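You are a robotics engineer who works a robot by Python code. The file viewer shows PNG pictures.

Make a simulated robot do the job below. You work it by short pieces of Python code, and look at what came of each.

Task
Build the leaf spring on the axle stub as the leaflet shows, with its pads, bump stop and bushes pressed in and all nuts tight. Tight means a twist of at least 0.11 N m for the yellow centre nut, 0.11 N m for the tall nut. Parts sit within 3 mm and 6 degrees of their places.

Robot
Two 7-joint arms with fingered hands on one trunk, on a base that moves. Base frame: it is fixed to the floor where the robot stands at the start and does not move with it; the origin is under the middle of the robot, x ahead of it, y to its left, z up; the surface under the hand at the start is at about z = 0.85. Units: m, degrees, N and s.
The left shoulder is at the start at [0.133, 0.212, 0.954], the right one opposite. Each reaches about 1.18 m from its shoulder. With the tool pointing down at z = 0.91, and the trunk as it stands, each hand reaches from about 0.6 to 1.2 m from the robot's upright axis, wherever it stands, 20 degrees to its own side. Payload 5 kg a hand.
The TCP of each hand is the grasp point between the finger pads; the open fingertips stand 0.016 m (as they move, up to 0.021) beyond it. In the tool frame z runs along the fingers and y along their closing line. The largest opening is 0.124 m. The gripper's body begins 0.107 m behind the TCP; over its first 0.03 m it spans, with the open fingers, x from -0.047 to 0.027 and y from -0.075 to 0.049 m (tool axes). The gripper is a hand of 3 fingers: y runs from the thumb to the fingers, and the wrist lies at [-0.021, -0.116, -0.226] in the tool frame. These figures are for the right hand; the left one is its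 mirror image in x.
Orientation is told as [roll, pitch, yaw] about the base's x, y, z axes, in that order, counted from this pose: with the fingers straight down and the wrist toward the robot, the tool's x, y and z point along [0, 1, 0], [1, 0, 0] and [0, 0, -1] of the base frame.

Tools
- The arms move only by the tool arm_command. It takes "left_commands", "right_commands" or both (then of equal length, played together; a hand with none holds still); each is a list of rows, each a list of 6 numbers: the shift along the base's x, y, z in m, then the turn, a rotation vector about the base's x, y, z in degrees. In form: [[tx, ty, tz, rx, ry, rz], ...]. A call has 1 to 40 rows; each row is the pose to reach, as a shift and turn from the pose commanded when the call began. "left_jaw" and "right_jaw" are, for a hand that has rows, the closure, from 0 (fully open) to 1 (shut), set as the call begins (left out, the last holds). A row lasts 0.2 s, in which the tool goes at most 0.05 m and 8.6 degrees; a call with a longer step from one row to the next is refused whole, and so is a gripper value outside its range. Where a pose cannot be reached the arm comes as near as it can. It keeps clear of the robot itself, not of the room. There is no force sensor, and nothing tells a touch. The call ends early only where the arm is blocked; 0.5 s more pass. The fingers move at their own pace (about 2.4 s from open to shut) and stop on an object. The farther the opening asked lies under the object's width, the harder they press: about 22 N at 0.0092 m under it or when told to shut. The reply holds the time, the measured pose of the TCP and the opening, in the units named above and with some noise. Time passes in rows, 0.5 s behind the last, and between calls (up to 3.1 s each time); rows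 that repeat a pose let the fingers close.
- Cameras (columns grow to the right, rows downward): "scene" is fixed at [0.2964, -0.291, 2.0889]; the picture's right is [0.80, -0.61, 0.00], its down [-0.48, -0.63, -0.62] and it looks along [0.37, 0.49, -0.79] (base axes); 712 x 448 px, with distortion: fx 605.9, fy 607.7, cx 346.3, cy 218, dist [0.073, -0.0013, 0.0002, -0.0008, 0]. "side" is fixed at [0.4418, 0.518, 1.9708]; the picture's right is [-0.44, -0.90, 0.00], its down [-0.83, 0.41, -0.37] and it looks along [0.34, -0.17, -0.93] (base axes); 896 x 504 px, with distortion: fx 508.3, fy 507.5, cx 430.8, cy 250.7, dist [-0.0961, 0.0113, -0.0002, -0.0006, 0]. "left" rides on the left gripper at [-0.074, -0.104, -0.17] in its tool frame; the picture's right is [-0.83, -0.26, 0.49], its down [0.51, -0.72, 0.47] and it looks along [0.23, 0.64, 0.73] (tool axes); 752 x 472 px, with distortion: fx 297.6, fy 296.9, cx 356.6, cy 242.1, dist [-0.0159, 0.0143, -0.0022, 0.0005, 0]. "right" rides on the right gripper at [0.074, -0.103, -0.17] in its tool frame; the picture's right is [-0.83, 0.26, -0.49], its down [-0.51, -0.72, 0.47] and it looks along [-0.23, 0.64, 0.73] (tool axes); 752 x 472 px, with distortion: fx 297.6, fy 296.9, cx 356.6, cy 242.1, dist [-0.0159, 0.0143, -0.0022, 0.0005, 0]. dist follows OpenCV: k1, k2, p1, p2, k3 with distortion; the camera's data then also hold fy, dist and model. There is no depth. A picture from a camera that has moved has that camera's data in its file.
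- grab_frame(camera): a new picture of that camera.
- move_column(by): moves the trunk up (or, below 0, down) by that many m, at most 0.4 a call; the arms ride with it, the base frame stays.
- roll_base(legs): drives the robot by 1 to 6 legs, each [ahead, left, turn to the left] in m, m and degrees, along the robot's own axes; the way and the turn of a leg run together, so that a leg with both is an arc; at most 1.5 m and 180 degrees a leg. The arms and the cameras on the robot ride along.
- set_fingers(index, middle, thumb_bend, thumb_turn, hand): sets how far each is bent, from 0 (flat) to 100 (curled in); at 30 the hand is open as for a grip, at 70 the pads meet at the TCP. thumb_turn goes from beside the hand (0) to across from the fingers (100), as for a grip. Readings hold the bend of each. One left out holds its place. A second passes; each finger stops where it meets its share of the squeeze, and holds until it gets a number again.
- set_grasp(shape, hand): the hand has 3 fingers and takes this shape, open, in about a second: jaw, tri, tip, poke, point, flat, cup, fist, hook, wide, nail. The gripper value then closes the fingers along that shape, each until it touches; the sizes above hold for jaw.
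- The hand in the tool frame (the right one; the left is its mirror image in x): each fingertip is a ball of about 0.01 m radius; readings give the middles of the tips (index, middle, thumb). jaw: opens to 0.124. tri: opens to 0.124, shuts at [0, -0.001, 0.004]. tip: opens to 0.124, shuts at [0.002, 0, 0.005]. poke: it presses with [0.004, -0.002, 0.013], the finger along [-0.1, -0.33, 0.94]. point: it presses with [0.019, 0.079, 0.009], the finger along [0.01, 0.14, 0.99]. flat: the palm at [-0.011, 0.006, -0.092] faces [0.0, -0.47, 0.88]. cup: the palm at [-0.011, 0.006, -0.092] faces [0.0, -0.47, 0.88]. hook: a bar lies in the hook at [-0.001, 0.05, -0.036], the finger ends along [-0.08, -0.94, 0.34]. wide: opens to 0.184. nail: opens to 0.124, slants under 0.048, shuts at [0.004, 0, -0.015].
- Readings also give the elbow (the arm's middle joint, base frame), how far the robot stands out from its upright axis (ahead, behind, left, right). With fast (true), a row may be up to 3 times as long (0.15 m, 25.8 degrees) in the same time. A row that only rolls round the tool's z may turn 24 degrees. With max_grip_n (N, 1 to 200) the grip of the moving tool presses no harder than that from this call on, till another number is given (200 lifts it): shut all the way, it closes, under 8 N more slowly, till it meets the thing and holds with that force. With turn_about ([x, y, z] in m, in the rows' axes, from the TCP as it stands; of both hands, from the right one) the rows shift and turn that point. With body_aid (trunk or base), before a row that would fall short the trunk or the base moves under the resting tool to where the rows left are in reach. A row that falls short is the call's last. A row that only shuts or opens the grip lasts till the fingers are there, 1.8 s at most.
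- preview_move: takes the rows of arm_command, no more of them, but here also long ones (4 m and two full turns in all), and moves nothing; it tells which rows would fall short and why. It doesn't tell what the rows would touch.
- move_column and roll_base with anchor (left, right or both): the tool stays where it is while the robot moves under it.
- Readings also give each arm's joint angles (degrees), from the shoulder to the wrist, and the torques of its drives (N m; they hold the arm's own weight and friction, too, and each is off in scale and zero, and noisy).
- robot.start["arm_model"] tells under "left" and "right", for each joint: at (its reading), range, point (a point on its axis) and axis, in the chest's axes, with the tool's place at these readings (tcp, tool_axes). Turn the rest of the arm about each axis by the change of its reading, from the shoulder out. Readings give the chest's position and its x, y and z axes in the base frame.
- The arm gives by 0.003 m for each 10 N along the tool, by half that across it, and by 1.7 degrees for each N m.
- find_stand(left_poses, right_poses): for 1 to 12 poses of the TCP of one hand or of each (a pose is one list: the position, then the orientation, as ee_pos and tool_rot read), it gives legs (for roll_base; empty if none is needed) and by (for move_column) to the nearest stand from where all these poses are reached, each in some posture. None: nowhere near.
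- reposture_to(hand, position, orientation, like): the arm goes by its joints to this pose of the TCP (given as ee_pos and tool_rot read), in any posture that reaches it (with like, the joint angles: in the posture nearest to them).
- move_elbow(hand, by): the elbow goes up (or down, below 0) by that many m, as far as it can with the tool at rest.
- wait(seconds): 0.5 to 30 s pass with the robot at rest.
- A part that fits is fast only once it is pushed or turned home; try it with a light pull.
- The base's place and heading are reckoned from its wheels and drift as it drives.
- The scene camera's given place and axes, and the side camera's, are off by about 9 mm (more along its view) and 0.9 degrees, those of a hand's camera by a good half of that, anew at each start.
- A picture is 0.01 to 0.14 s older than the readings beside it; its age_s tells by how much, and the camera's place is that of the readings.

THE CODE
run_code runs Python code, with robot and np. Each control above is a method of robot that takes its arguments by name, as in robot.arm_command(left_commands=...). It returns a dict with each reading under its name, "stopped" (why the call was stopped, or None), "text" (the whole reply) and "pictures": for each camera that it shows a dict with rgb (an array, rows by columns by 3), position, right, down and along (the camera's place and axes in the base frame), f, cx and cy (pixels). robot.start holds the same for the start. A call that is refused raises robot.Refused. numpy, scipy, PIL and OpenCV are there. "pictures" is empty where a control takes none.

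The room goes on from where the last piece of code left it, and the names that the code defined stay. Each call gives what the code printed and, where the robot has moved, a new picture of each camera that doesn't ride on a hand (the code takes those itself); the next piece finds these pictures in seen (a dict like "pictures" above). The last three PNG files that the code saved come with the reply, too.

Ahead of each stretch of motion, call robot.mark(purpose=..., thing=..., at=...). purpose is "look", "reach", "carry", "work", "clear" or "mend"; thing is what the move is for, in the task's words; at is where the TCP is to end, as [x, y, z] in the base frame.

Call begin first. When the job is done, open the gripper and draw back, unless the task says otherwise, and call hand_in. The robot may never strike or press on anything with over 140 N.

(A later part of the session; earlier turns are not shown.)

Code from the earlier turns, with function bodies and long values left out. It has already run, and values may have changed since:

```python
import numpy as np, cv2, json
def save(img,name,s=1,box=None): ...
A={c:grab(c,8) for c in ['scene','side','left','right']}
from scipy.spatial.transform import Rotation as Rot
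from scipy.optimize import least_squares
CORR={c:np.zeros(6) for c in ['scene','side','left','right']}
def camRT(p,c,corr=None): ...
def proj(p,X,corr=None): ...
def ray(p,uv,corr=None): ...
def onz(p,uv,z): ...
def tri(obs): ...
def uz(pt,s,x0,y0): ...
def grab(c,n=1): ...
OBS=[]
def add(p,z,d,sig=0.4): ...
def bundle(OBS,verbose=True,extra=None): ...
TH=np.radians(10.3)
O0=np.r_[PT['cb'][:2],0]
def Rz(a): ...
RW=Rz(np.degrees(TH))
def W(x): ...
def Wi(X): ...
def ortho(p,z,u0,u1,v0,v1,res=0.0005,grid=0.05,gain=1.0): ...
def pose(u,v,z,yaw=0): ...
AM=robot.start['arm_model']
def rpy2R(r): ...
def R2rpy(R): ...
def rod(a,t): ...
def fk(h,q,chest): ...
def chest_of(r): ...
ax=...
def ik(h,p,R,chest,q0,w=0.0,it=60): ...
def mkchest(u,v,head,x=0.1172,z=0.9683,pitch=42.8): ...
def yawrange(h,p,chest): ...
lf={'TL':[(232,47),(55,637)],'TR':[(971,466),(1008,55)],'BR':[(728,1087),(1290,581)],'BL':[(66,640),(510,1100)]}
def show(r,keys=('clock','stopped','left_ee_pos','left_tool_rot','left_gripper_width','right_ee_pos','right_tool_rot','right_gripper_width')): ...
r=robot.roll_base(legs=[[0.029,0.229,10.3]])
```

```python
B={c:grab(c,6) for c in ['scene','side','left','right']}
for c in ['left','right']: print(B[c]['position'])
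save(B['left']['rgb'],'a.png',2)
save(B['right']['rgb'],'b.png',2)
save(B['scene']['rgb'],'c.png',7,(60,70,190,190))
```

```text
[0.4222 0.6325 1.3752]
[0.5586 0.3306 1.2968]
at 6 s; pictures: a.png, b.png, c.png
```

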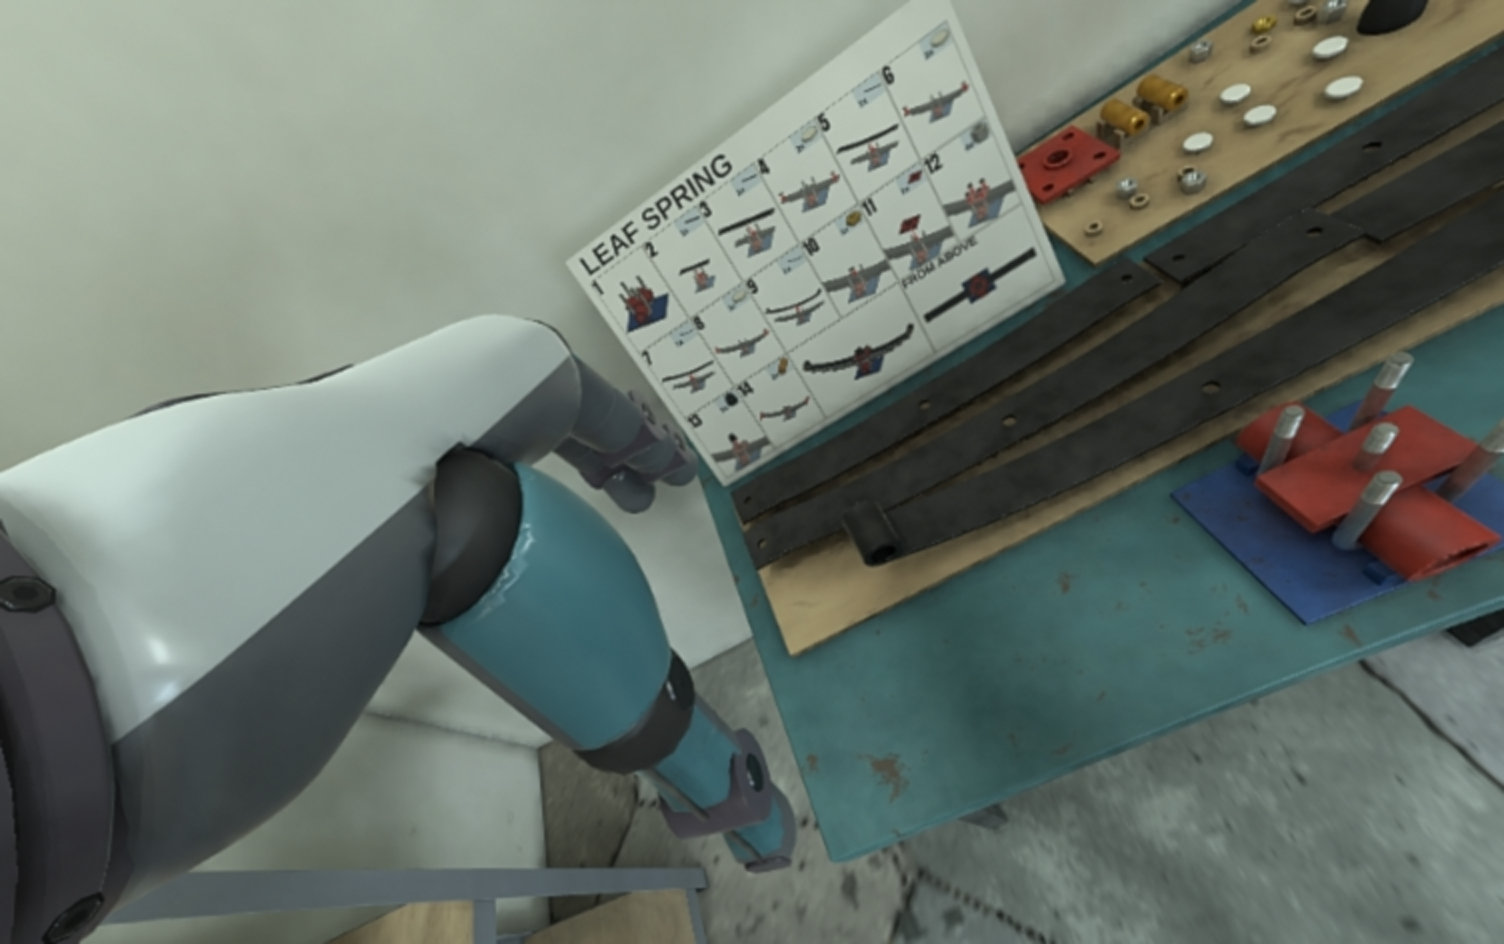

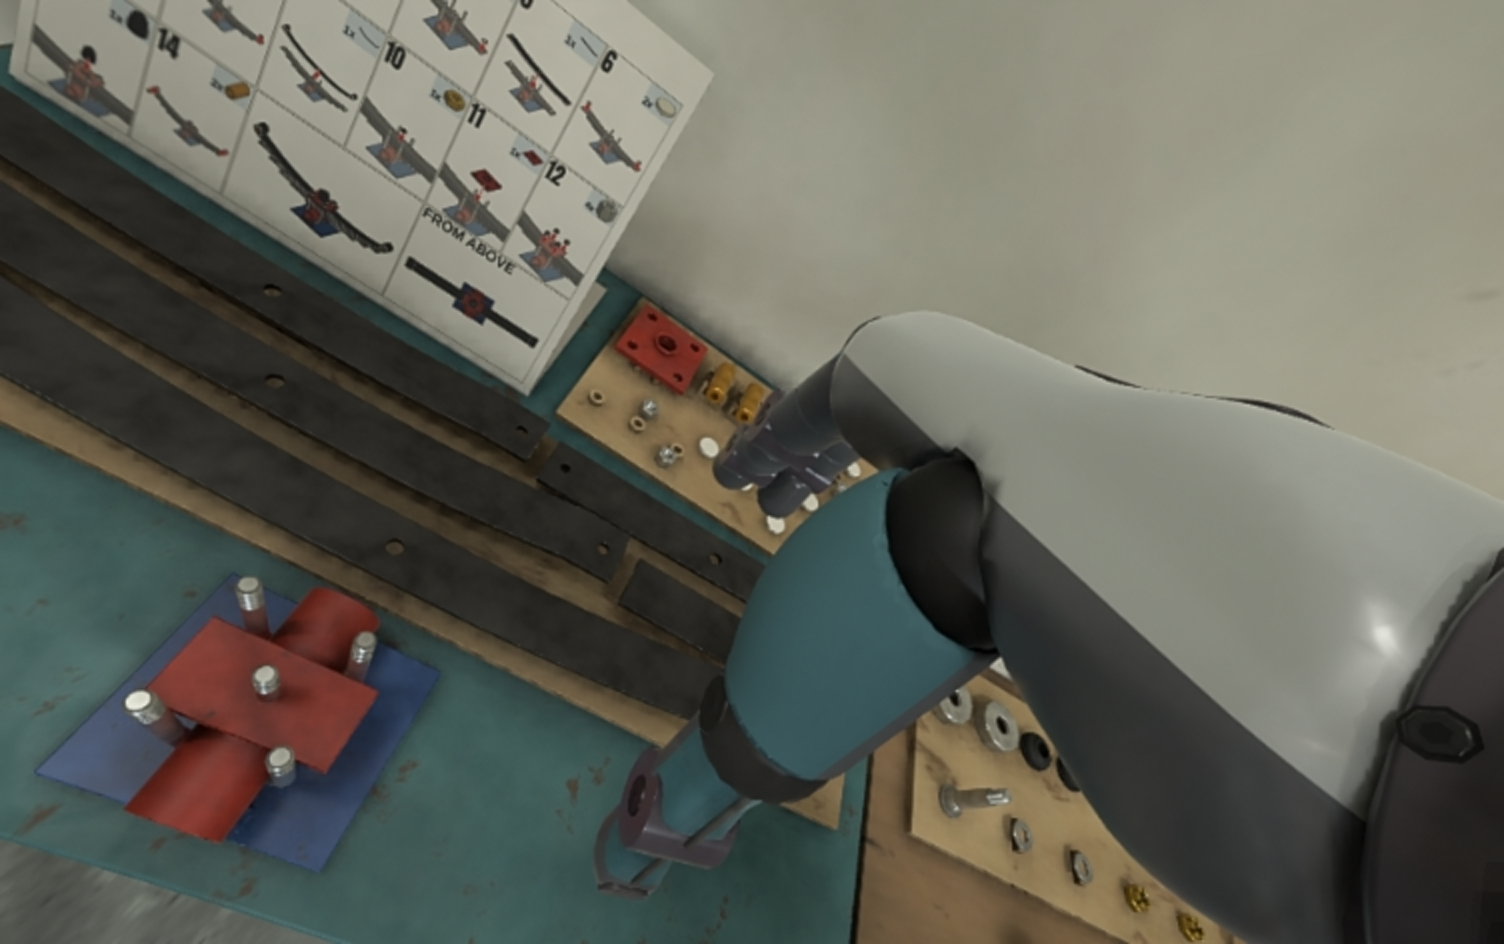

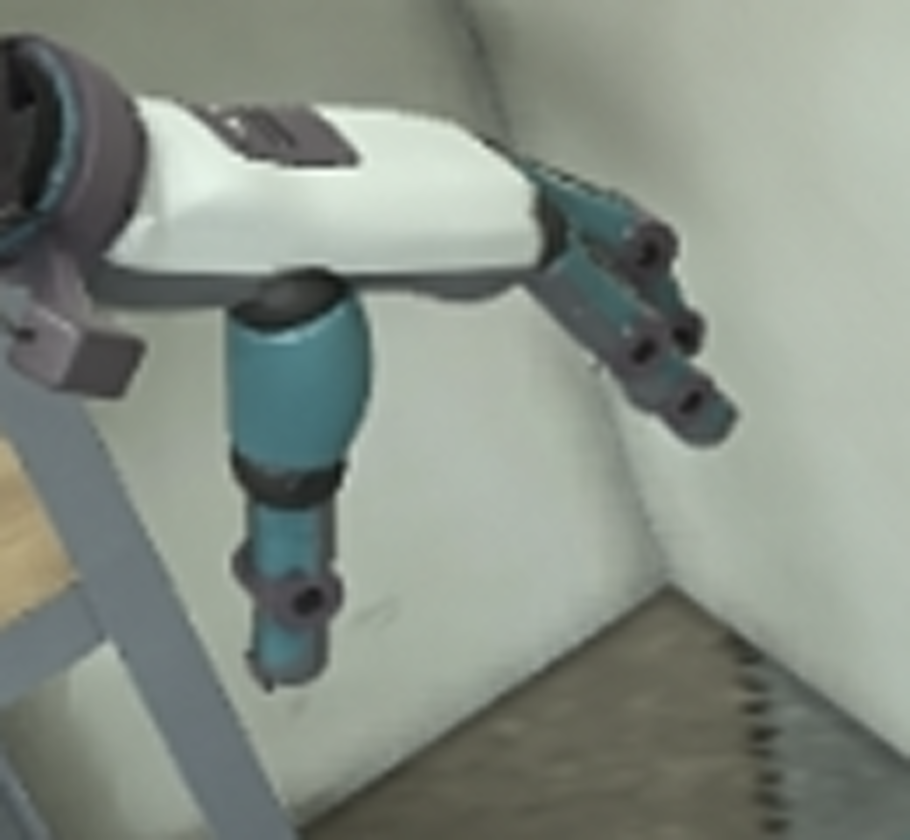

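```python
save(B['right']['rgb'],'a.png',6,(10,255,230,445))
save(B['left']['rgb'],'b.png',7,(575,165,752,320))
save(B['right']['rgb'],'c.png',5,(120,130,400,310))
```

```text
at 6 s; pictures: a.png, b.png, c.png
```

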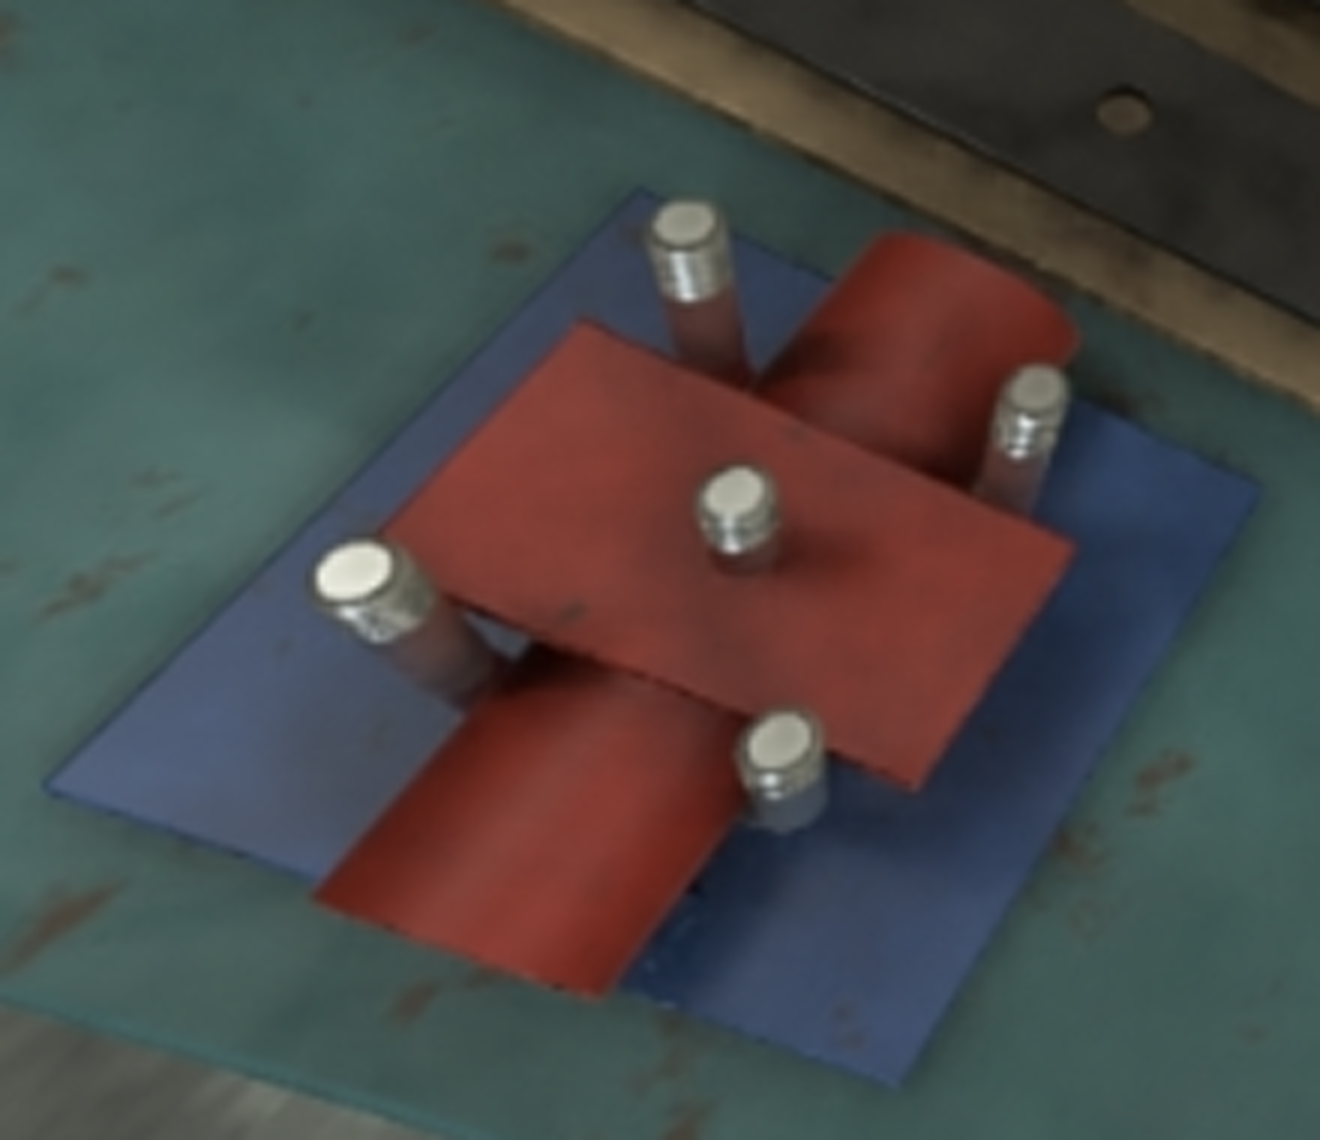

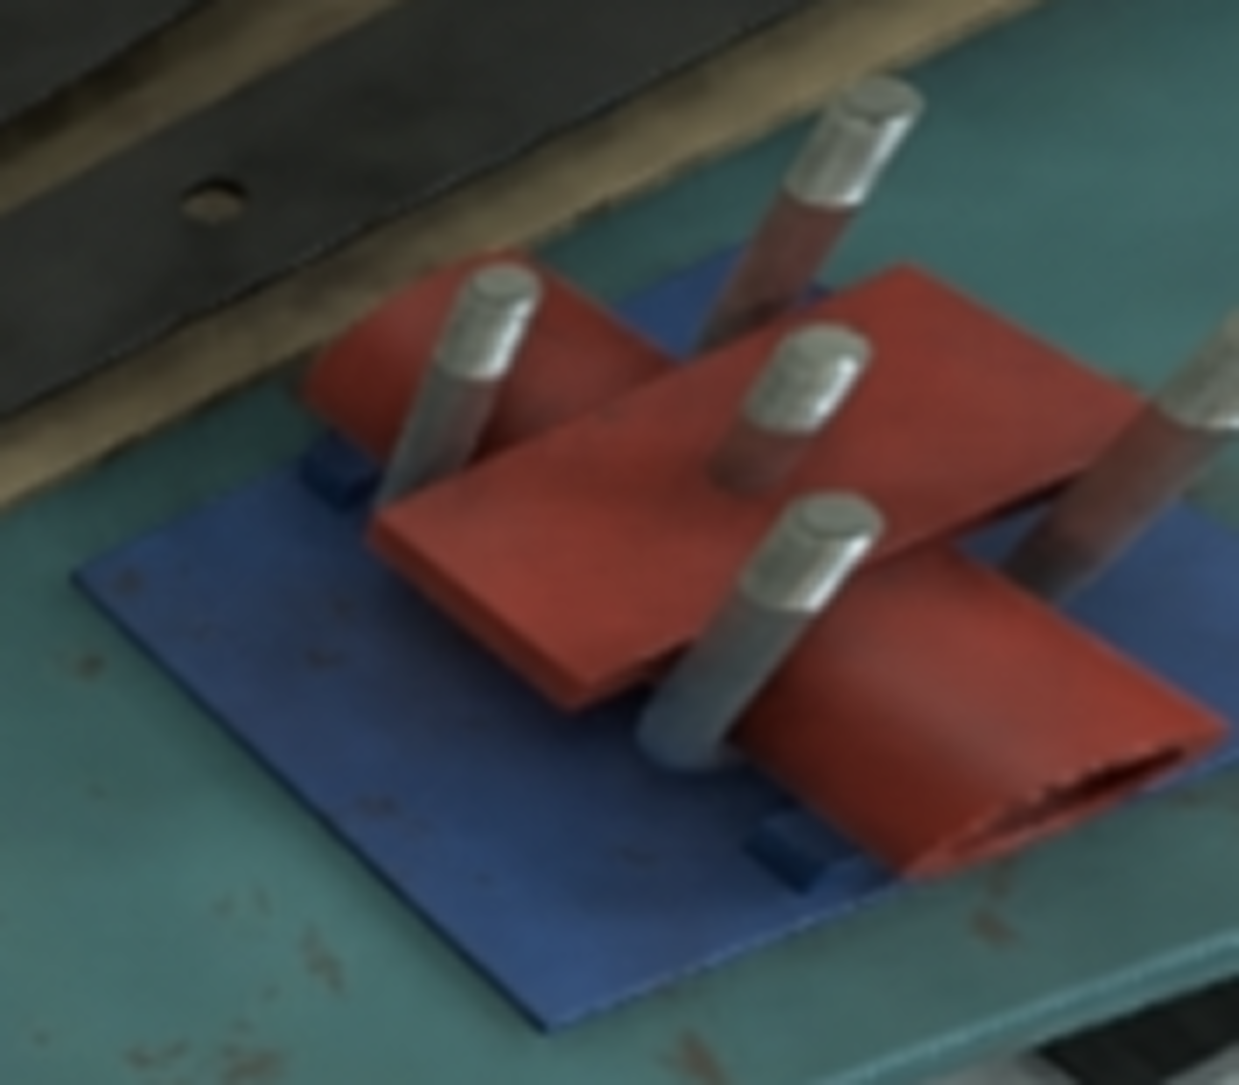

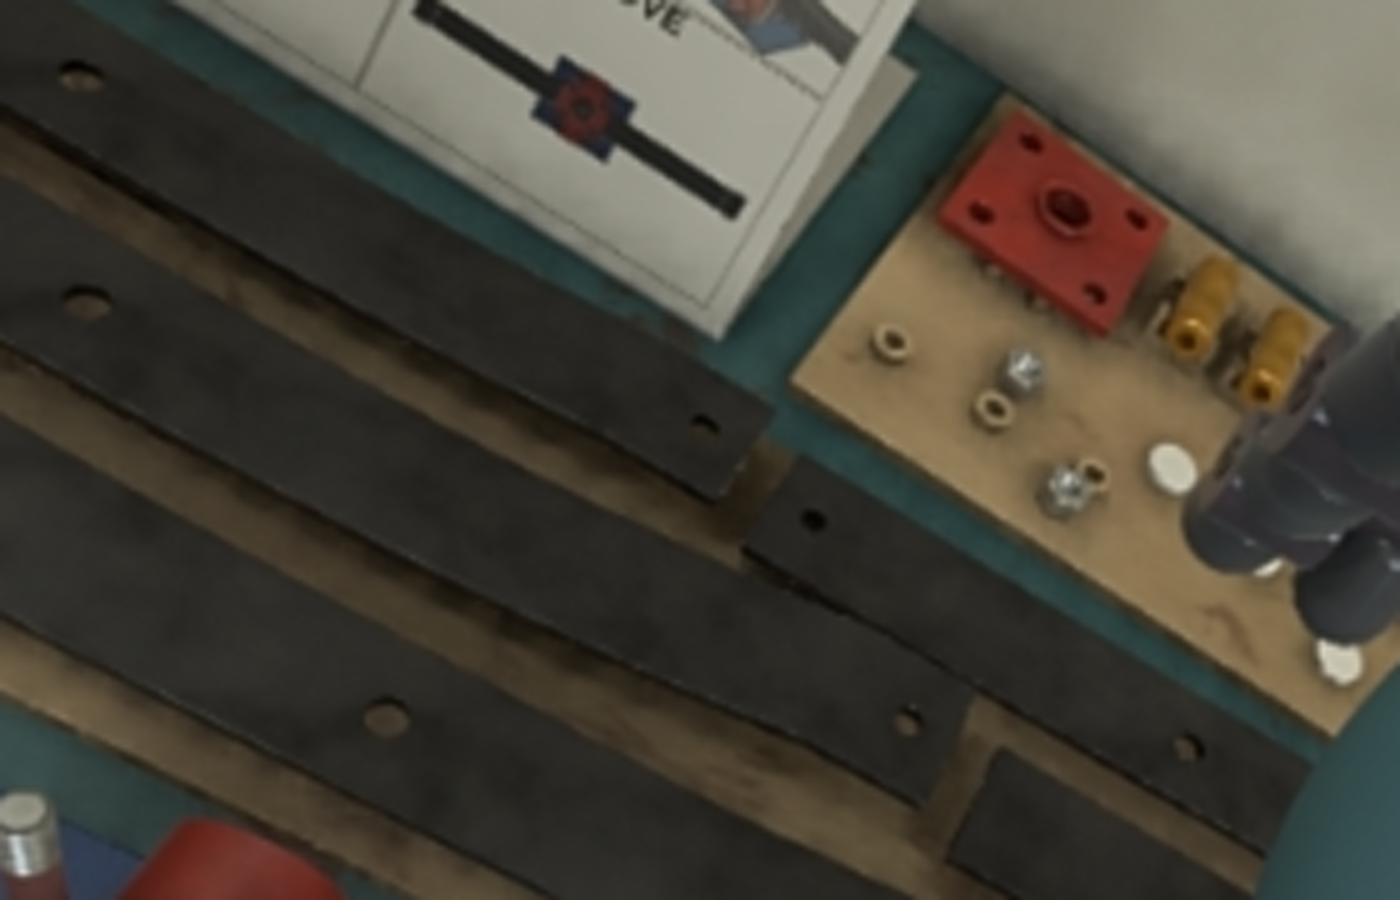

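```python
save(B['left']['rgb'],'a.png',5,(450,0,752,220))
save(B['side']['rgb'],'b.png',10,(400,300,500,400))
save(B['right']['rgb'],'c.png',4,(0,0,370,210))
```

```text
at 6 s; pictures: a.png, b.png, c.png
```

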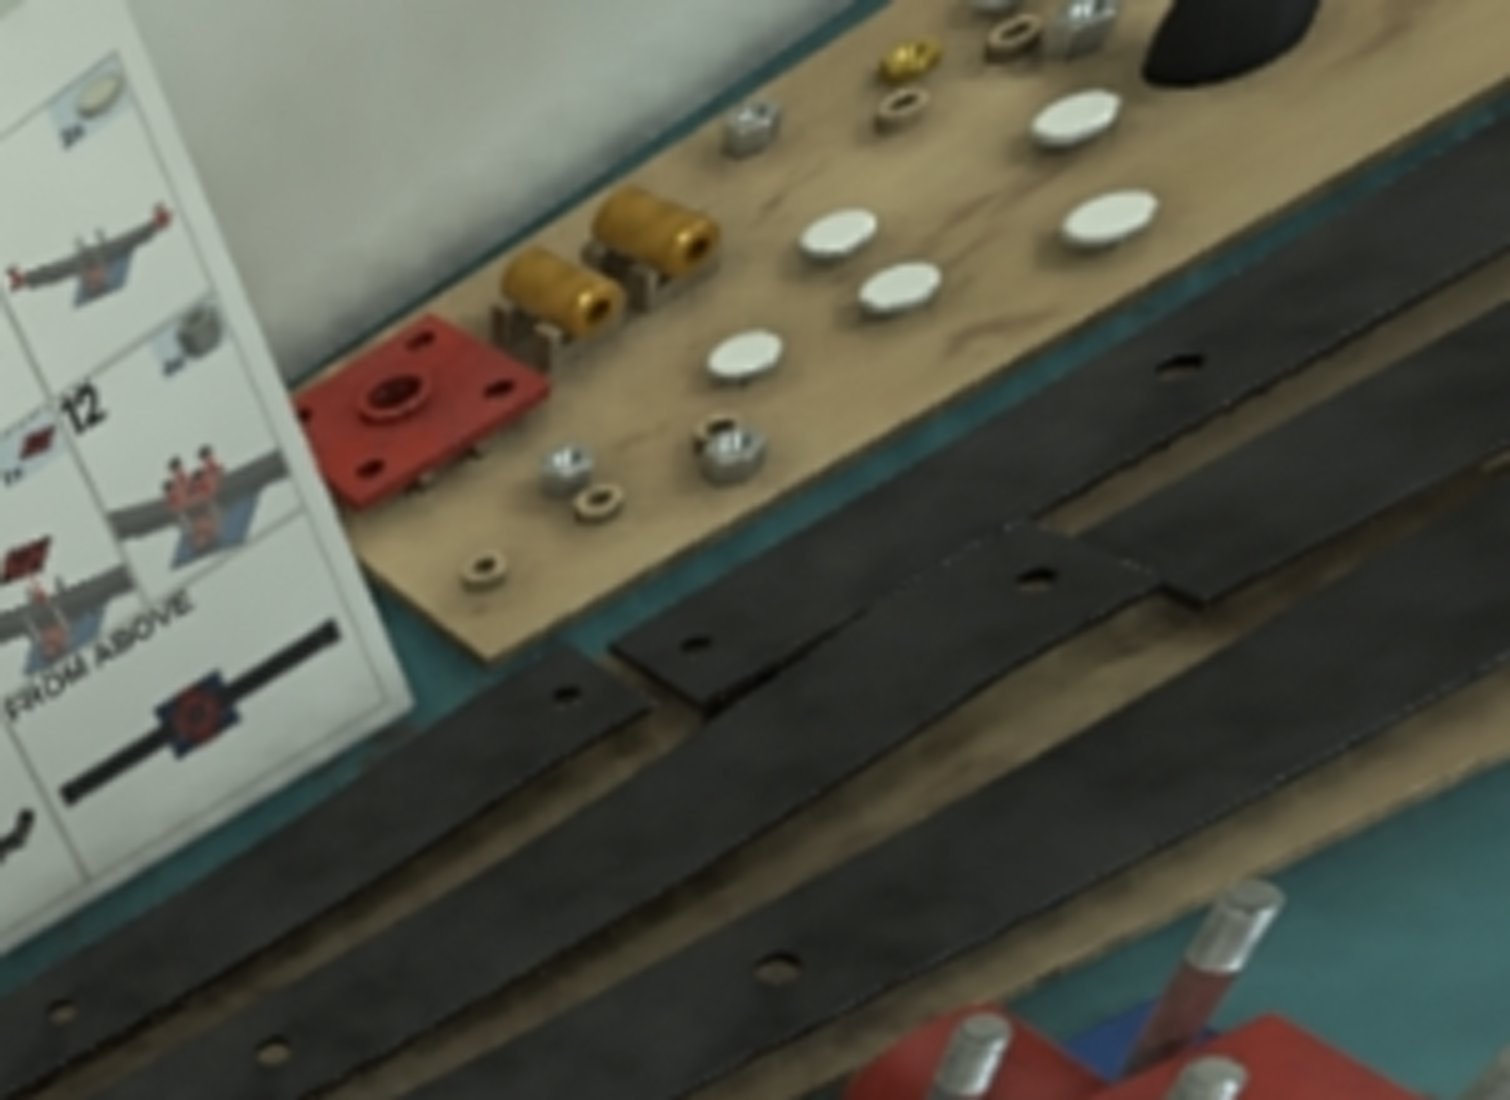

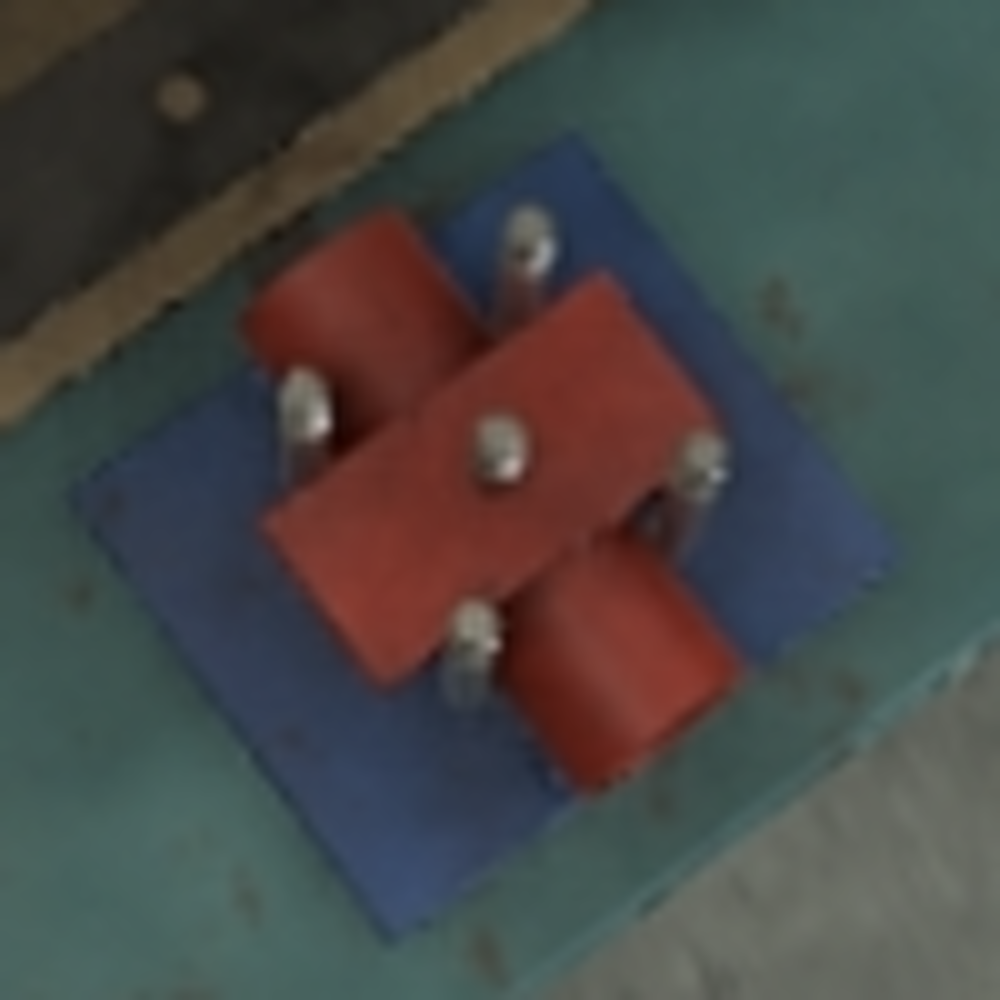

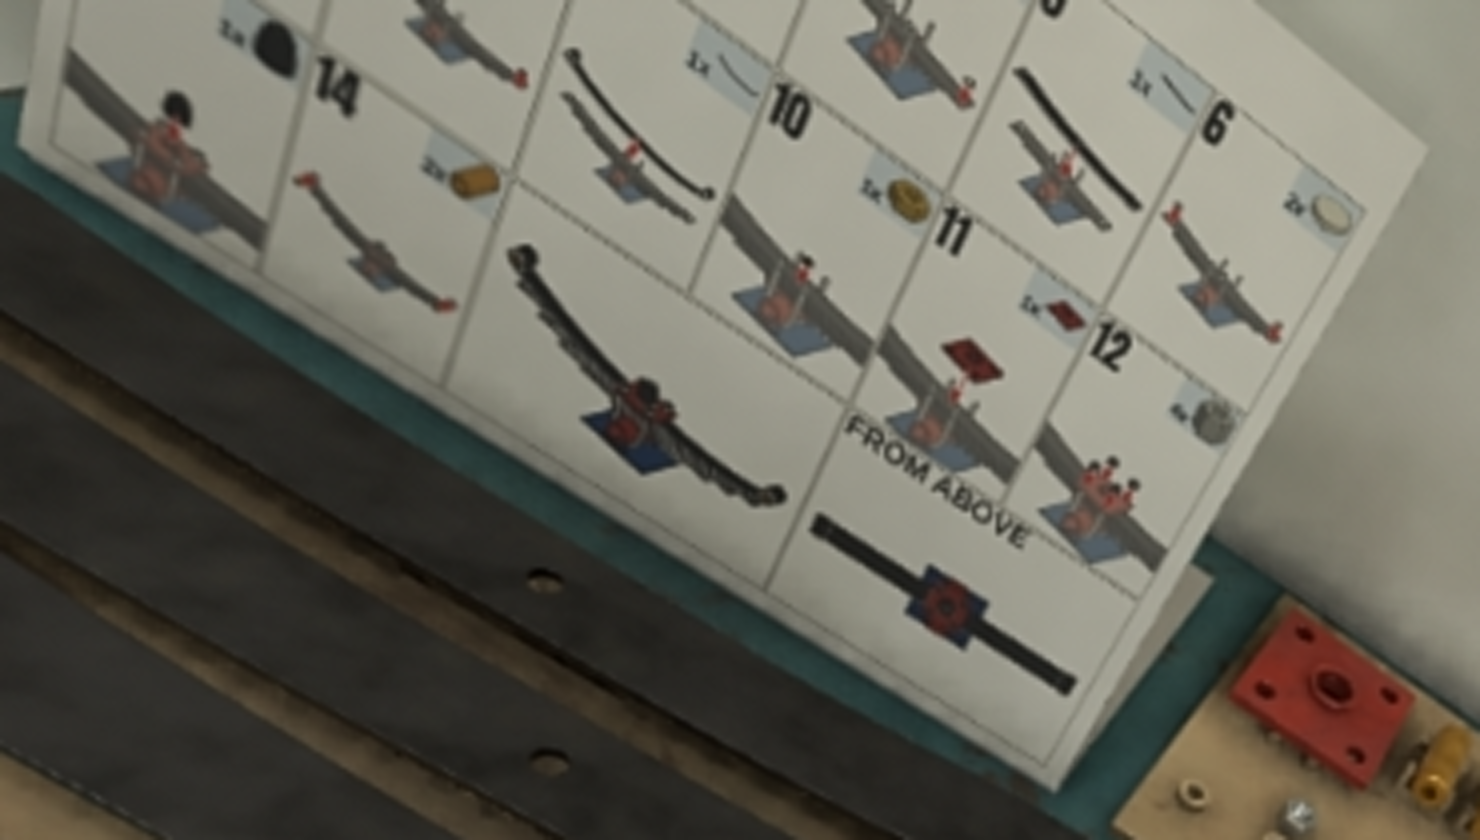

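```python
add(B['right'],(6,10,255),dict(uFL=(685,222),uFR=(1039,388),cb=(735,490),uNL=(354,570),uNR=(780,741),sFL=(583,320),sFR=(1076,547),sNR=(917,792),blFL=(640,187),blFR=(1261,487),blNL=(45,788),blNR=(897,1087),L5c=(1125,110)),0.25)
add(B['left'],(7,575,165),dict(uFL=(502,285),uFR=(880,98),cb=(826,345),uNL=(838,515),sFL=(375,520),sNL=(580,688),sFR=(905,263),blFL=(73,572),blNL=(550,1026),L5c=(215,199)),0.3)
add(B['right'],(5,120,130),dict(L3c=(81,75),L4c=(87,302),L3r=(705,424),L2l=(814,519),L4r=(909,719),L2c=(1188,746),tA=(791,381),r1=(892,340),r2=(994,407),pad1=(1173,467),ph1=(1031,142),ph2=(1137,218),ph3=(1095,293),ph4=(981,212),lfBR=(722,340)),0.3)
add(B['left'],(5,450,0),dict(pad1=(745,353),pad2=(839,232),pad3=(901,287),pad4=(1110,216),pad5=(1076,116),r1=(485,566),r2=(599,498),r4=(903,102),r5=(1015,33),ph2=(421,340),ph3=(499,388),ph4=(371,469),tA=(487,660),L3r=(567,694),L2l=(696,644),L2c=(1180,364),L4r=(1037,578),L3c=(63,1011),L4c=(274,1051),lfBR=(413,706)),0.3)
add(B['left'],(2,0,0),dict(bA=(792,655),L4l=(762,545),L3l=(747,499),lfTL=(566,262),lfBL=(726,486)),0.5)
add(B['right'],(4,0,0),dict(lfTR=(1428,148),lfBL=(17,147)),0.4)
add(B['right'],(2,0,0),dict(bB=(836,828)),0.6)
add(A['scene'],(6,235,50),dict(lfTL=(232,47),lfTR=(971,466),lfBR=(728,1087),lfBL=(66,640)))
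add(A['side'],(5,115,130),dict(lfTL=(55,637),lfTR=(1008,55),lfBR=(1290,581),lfBL=(510,1100)))
add(A['side'],(10,400,300),dict(sFR=(607,270),blFR=(573,131),blNR=(903,556)))
OBS=[o for o in OBS if not (o[0]=='sFR' and o[1]['cam']=='scene')]
def camRT(p,c,corr=None,dp=None):
    if 'R_' not in p:
        R=np.stack([p['right'],p['down'],p['along']],1).astype(float)
        u,s,vt=np.linalg.svd(R); p['R_']=u@vt
    R=p['R_'];k=CORR[c] if corr is None else corr
    dp=p.get('dp',np.zeros(6)) if dp is None else dp
    return Rot.from_rotvec(dp[3:]).as_matrix()@R@Rot.from_rotvec(k[3:]).as_matrix(), np.array(p['position'])+R@k[:3]+dp[:3]
def proj(p,X,corr=None,dp=None):
    R,t=camRT(p,p['cam'],corr,dp)
    Y=(np.atleast_2d(X)-t)@R
    x=Y[:,0]/Y[:,2];y=Y[:,1]/Y[:,2];k1,k2,p1,p2,k3=p['dist'];r2=x*x+y*y
    d=1+k1*r2+k2*r2**2+k3*r2**3
    xd=x*d+2*p1*x*y+p2*(r2+2*x*x);yd=y*d+p1*(r2+2*y*y)+2*p2*x*y
    o=np.stack([p['f']*xd+p['cx'],p['fy']*yd+p['cy']],1)
    return o[0] if np.ndim(X)==1 else o
A['left']['old']=A['right']['old']=True
LEVEL=[['uFL','uFR','uNL','uNR'],['blFL','blFR','blNL','blNR'],['bA','bB','tA','tB','tC'],['pad%d'%i for i in range(1,7)],['r%d'%i for i in range(1,7)],['ph1','ph2','ph3','ph4'],['lfTL','lfTR'],['lfBL','lfBR'],['sFL','sFR','sNL']]
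ODO=np.zeros(3)
def bundle(OBS,verbose=1,extra=None):
    from collections import Counter
    cnt=Counter(o[0] for o in OBS); names=sorted(n for n in cnt if cnt[n]>1)
    O=[o for o in OBS if cnt[o[0]]>1]
    X0=np.array([tri([(o[1],o[2]) for o in O if o[0]==n]) for n in names])
    cs=['scene','side','left','right']; idx={n:i for i,n in enumerate(names)}
    groups={}
    for o in O: groups.setdefault(id(o[1]),[]).append(o)
    G=[(g[0][1],np.array([idx[o[0]] for o in g]),np.array([o[2] for o in g]),np.array([o[3] for o in g])[:,None]) for g in groups.values()]
    nG=len(G); off=27+6*nG
    def dpof(x,j):
        p=G[j][0];dp=x[27+6*j:33+6*j].copy()
        if p.get('old'):
            dp[:3]+=np.r_[x[24:26],0]+np.cross([0,0,x[26]],p['position']); dp[5]+=x[26]
        return dp
    def f(x):
        X=x[off:].reshape(-1,3); r=[]
        for j,(p,ii,uv,sg) in enumerate(G):
            k=x[6*cs.index(p['cam']):][:6]
            r.append(((proj(p,X[ii],k,dpof(x,j))-uv)/sg).ravel())
            s=1 if p['cam'] in('left','right') else 1e-2
            r.append(x[27+6*j:30+6*j]/(.0006*s)); r.append(x[30+6*j:33+6*j]/(np.radians(.08)*s))
        for i,c in enumerate(cs):
            s=1.6 if i<2 else .55
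            r.append(x[6*i:6*i+3]/(.006*s)); r.append(x[6*i+3:6*i+6]/(np.radians(.55)*s))
        r.append(x[24:27]/[.006,.006,.008])
        for L in LEVEL:
            z=X[[idx[n] for n in L if n in idx],2]
            if len(z)>1: r.append((z-z.mean())/.0003)
        if extra: r.append(extra({n:X[idx[n]] for n in names},x))
        return np.concatenate(r)
    s=least_squares(f,np.r_[np.concatenate([CORR[c] for c in cs]),ODO,np.zeros(6*nG),X0.ravel()],loss='soft_l1',f_scale=1.5,x_scale=1e-3)
    for i,c in enumerate(cs): CORR[c]=s.x[6*i:6*i+6]
    ODO[:]=s.x[24:27]
    for j in range(nG): G[j][0]['dp']=dpof(s.x,j)
    PT={n:s.x[off:].reshape(-1,3)[idx[n]] for n in names}
    cov=np.linalg.inv(s.jac.T@s.jac); sd=np.sqrt(np.diag(cov))
    if verbose:
        for i,c in enumerate(cs): print(c,CORR[c][:3]*1000,np.degrees(CORR[c][3:]),'sd',sd[6*i:6*i+3]*1000,np.degrees(sd[6*i+3:6*i+6]))
        print('odo',ODO,'cost',s.cost,len(s.fun))
        for j in range(nG): print(G[j][0]['cam'],s.x[27+6*j:30+6*j]*1000,np.degrees(s.x[30+6*j:33+6*j]))
        print('bad',[(o[0],o[1]['cam'],round(float(np.linalg.norm(proj(o[1],PT[o[0]])-o[2])),1)) for o in O if np.linalg.norm(proj(o[1],PT[o[0]])-o[2])>2*o[3]])
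    return PT
PT=bundle(OBS)
def setframe():
    global TH,O0,RW
    an=[np.arctan2(-(PT[b]-PT[a])[0],(PT[b]-PT[a])[1]) for a,b in [('L2r','L2l'),('L3r','L3l'),('L4r','L4l'),('bB','bA')]]
    print(np.degrees(an)); TH=np.mean(an); O0=np.r_[PT['cb'][:2],0]; RW=Rz(np.degrees(TH))
setframe(); print(O0,np.degrees(TH))
print('; '.join('%s %.1f %.1f %.1f'%(n,*(Wi(PT[n])*1000)) for n in PT))
```

```text
scene [ -6.0927  -7.8213 -21.3048] [0.5295 0.7371 1.314 ] sd [ 5.6076  4.5057 10.5535] [0.1649 0.2161 0.1994]
side [-2.7662  5.9341 14.8479] [-0.3955 -0.219  -0.2954] sd [4.0918 4.0058 6.1953] [0.1869 0.2071 0.2362]
left [ 1.4878 -0.3198 -4.1544] [ 0.1568  0.1984 -0.1663] sd [2.7969 2.5695 3.2033] [0.1727 0.1609 0.1846]
right [-1.4679 -1.6782  3.4915] [ 0.0418  0.6034 -0.5993] sd [2.6161 2.5855 3.3786] [0.1669 0.1678 0.1986]
odo [-0.0021  0.0018  0.0001] cost 54.53979538163239 527
side [ 0.  0. -0.] [0. 0. 0.]
scene [-0.  0.  0.] [ 0. -0. -0.]
right [ 0.3763  0.2614 -0.1219] [ 0.0262  0.0342 -0.0288]
left [-0.4031 -0.242   0.1773] [-0.0566 -0.0091 -0.0173]
right [-0.225  -0.2624  0.0548] [-0.0557 -0.0583  0.0379]
left [ 0.2724  0.2224 -0.1166] [0.032  0.0103 0.0142]
bad []
[10.2884 10.3847 10.3513 10.4027]
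[0.6069 0.4008 0.    ] 10.356784574719066
L1c 175.5 -277.2 877.6; L2c 237.6 -221.4 878.7; L2l 238.2 -68.7 879.4; L2r 237.8 -374.7 879.2; L3c 241.0 178.7 877.5; L3l 240.4 381.6 889.2; L3r 240.6 -23.6 889.9; L4c 176.3 129.1 877.2; L4l 176.4 382.4 900.5; L4r 176.4 -123.1 901.8; L5c 111.7 -0.0 877.8; bA 78.8 406.1 857.4; bB 79.5 -406.3 857.4; blFL 59.3 68.8 853.2; blFR 59.1 -68.8 853.1; blNL -59.3 68.3 853.2; blNR -59.5 -69.3 853.2; cb 0.0 0.0 952.3; lfBL 303.4 410.7 853.2; lfBR 304.6 -7.0 853.1; lfTL 451.7 410.1 1113.0; lfTR 452.2 -5.4 1113.0; pad1 361.9 -180.4 866.8; pad2 391.9 -238.9 866.7; pad3 348.4 -227.2 866.7; pad4 322.3 -275.5 866.8; pad5 375.5 -308.9 866.7; pad6 462.8 -357.5 866.8; ph1 473.2 -63.6 875.0; ph2 471.2 -120.1 875.1; ph3 414.8 -118.1 875.0; ph4 416.6 -61.7 875.0; r1 338.2 -59.5 866.2; r2 337.0 -105.2 866.3; r3 335.4 -152.0 866.3; r4 436.9 -297.8 866.2; r5 435.7 -337.2 866.2; r6 434.0 -377.4 866.2; sFL 21.3 44.2 908.9; sFR 21.3 -44.8 909.0; sNL -21.4 44.3 909.0; tA 301.5 -35.7 857.5; tB 289.2 -393.0 857.4; tC 502.7 -399.7 857.4; uFL 28.0 28.1 965.6; uFR 28.2 -28.4 965.7; uNL -28.3 28.0 965.9; uNR -28.3 -28.2 965.8
at 6 s; pictures: none, as the robot has not moved
```

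```python
eR=tri([(A['scene'],uz((1038,785),4,130,140)),(A['left'],uz((1080,518),5,335,90)),(A['right'],uz((297,424),2,0,0))]); print(Wi(eR))
eL=tri([(A['side'],uz((435,970),4,200,150)),(A['left'],uz((232,803),4,220,200)),(B['left'],uz((883,552),2,0,0))]); print(Wi(eL))
def prof(p,pts):
    uv=proj(p,W(pts)).astype(np.float32)
    return cv2.remap(p['rgb'].astype(np.float32),uv[:,0][None],uv[:,1][None],cv2.INTER_CUBIC)[0]
import matplotlib; matplotlib.use('Agg'); import matplotlib.pyplot as plt
us=np.arange(.07,.29,.0002)
fig,ax=plt.subplots(3,1,figsize=(15,10))
for a,(p,v) in zip(ax,[(B['right'],0.09),(A['right'],-0.215),(A['right'],-0.35)]):
    pr=np.mean([prof(p,np.c_[us,np.full_like(us,v+dv),np.full_like(us,.8777)]) for dv in np.arange(-.008,.0081,.002)],0)
    a.plot(us*1000,pr[:,0],'r');a.plot(us*1000,pr[:,2],'b');a.set_xticks(np.arange(70,290,10));a.grid()
plt.tight_layout();plt.savefig('a.png');plt.close()
save(A['right']['rgb'],'b.png',5,(0,110,290,290))
```

```text
[ 0.0879 -0.2836  0.9334]
[0.0891 0.2816 0.9333]
Traceback (most recent call last):
  File "code17", line 7, in <module>
    import matplotlib; matplotlib.use('Agg'); import matplotlib.pyplot as plt
    ^^^^^^^^^^^^^^^^^
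ModuleNotFoundError: No module named 'matplotlib'
at 6 s; pictures: none, as the robot has not moved
```

```python
def gam(im,g=1.6): return (255*(im/255.)**(1/g)).astype(np.uint8)
def edges(p,v,z=.8777,u0=.07,u1=.29):
    us=np.arange(u0,u1,.0001)
    pr=np.mean([prof(p,np.c_[us,np.full_like(us,v+dv),np.full_like(us,z)]) for dv in np.arange(-.008,.0081,.002)],0)
    s=cv2.GaussianBlur((pr[:,0]-pr[:,2]*.5)[None],(0,0),3)[0]; g=np.gradient(s)
    return [(round(us[i]*1000,1),round(float(g[i]*10),1)) for i in range(1,len(g)-1) if abs(g[i])>.2 and abs(g[i])>=abs(g[i-1]) and abs(g[i])>abs(g[i+1])]
for p,v in [(B['right'],0.0),(B['right'],0.09),(B['right'],0.15),(A['right'],-0.215),(A['right'],-0.35),(A['side'],0.1),(A['side'],-0.2)]: print(p['cam'],v,edges(p,v))
save(gam(A['right']['rgb']),'b.png',5,(0,110,290,290))
save(np.vstack([ortho(B['right'],0.8777,0.06,0.29,-0.25,0.3,0.0004,0.02,gain=1.8),ortho(A['right'],0.8777,0.06,0.29,-0.45,0.1,0.0004,0.02,gain=1.8)]),'a.png')
```

```text
right 0.0 [(np.float64(70.5), -8.0), (np.float64(73.1), 11.9), (np.float64(87.5), -9.4), (np.float64(89.4), 2.5), (np.float64(106.8), 3.3), (np.float64(114.6), -4.6), (np.float64(117.2), 2.6), (np.float64(134.1), 7.2), (np.float64(147.4), -4.8), (np.float64(153.9), -2.7), (np.float64(156.4), 3.8), (np.float64(201.5), 8.6), (np.float64(211.4), -3.1), (np.float64(222.2), -3.6), (np.float64(225.2), 3.4), (np.float64(283.3), 12.6)]
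right 0.09 [(np.float64(73.1), 15.9), (np.float64(84.4), -3.9), (np.float64(88.1), -12.1), (np.float64(90.1), 3.9), (np.float64(91.6), -2.3), (np.float64(134.5), 10.5), (np.float64(146.0), -2.3), (np.float64(150.7), -7.3), (np.float64(153.7), 5.0), (np.float64(155.8), -2.1), (np.float64(198.5), 7.7), (np.float64(209.7), -4.2), (np.float64(216.2), -3.7), (np.float64(219.1), 5.4), (np.float64(283.3), 12.9)]
right 0.15 [(np.float64(71.4), 12.8), (np.float64(73.0), 19.0), (np.float64(85.8), -5.1), (np.float64(90.3), -14.1), (np.float64(92.3), 4.1), (np.float64(137.2), 10.9), (np.float64(146.7), -2.7), (np.float64(151.3), -6.2), (np.float64(153.7), 3.0), (np.float64(155.5), -3.4), (np.float64(198.4), 5.4), (np.float64(212.5), -8.2), (np.float64(218.2), 4.2), (np.float64(283.4), 12.0)]
right -0.215 [(np.float64(70.5), 5.1), (np.float64(97.9), -7.8), (np.float64(101.6), 2.6), (np.float64(147.9), -4.1), (np.float64(153.3), 5.0), (np.float64(198.3), 3.7), (np.float64(209.7), -5.5), (np.float64(215.1), 4.8), (np.float64(238.5), -2.3), (np.float64(243.4), 2.5), (np.float64(261.6), -3.0), (np.float64(270.3), 5.5), (np.float64(276.6), 14.2)]
right -0.35 [(np.float64(70.5), 12.5), (np.float64(79.2), 2.4), (np.float64(128.8), -2.0), (np.float64(139.8), -3.4), (np.float64(141.8), -3.5), (np.float64(147.8), -5.9), (np.float64(150.7), 3.1), (np.float64(195.4), 7.7), (np.float64(205.0), -3.1), (np.float64(212.4), -5.9), (np.float64(216.0), 4.5), (np.float64(265.3), 4.9), (np.float64(271.8), 13.9)]
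side 0.1 [(np.float64(75.9), 16.3), (np.float64(89.3), -10.4), (np.float64(135.1), 8.4), (np.float64(153.0), -7.5), (np.float64(198.9), 7.2), (np.float64(217.3), -8.7), (np.float64(262.9), 8.9), (np.float64(266.4), -10.1)]
side -0.2 [(np.float64(74.2), 11.5), (np.float64(92.6), -6.3), (np.float64(138.5), 4.4), (np.float64(152.7), -3.2), (np.float64(198.8), 3.9), (np.float64(214.4), -6.2), (np.float64(260.3), 9.2), (np.float64(265.9), -9.9), (np.float64(287.4), 16.6)]
at 6 s; pictures: b.png, a.png
```

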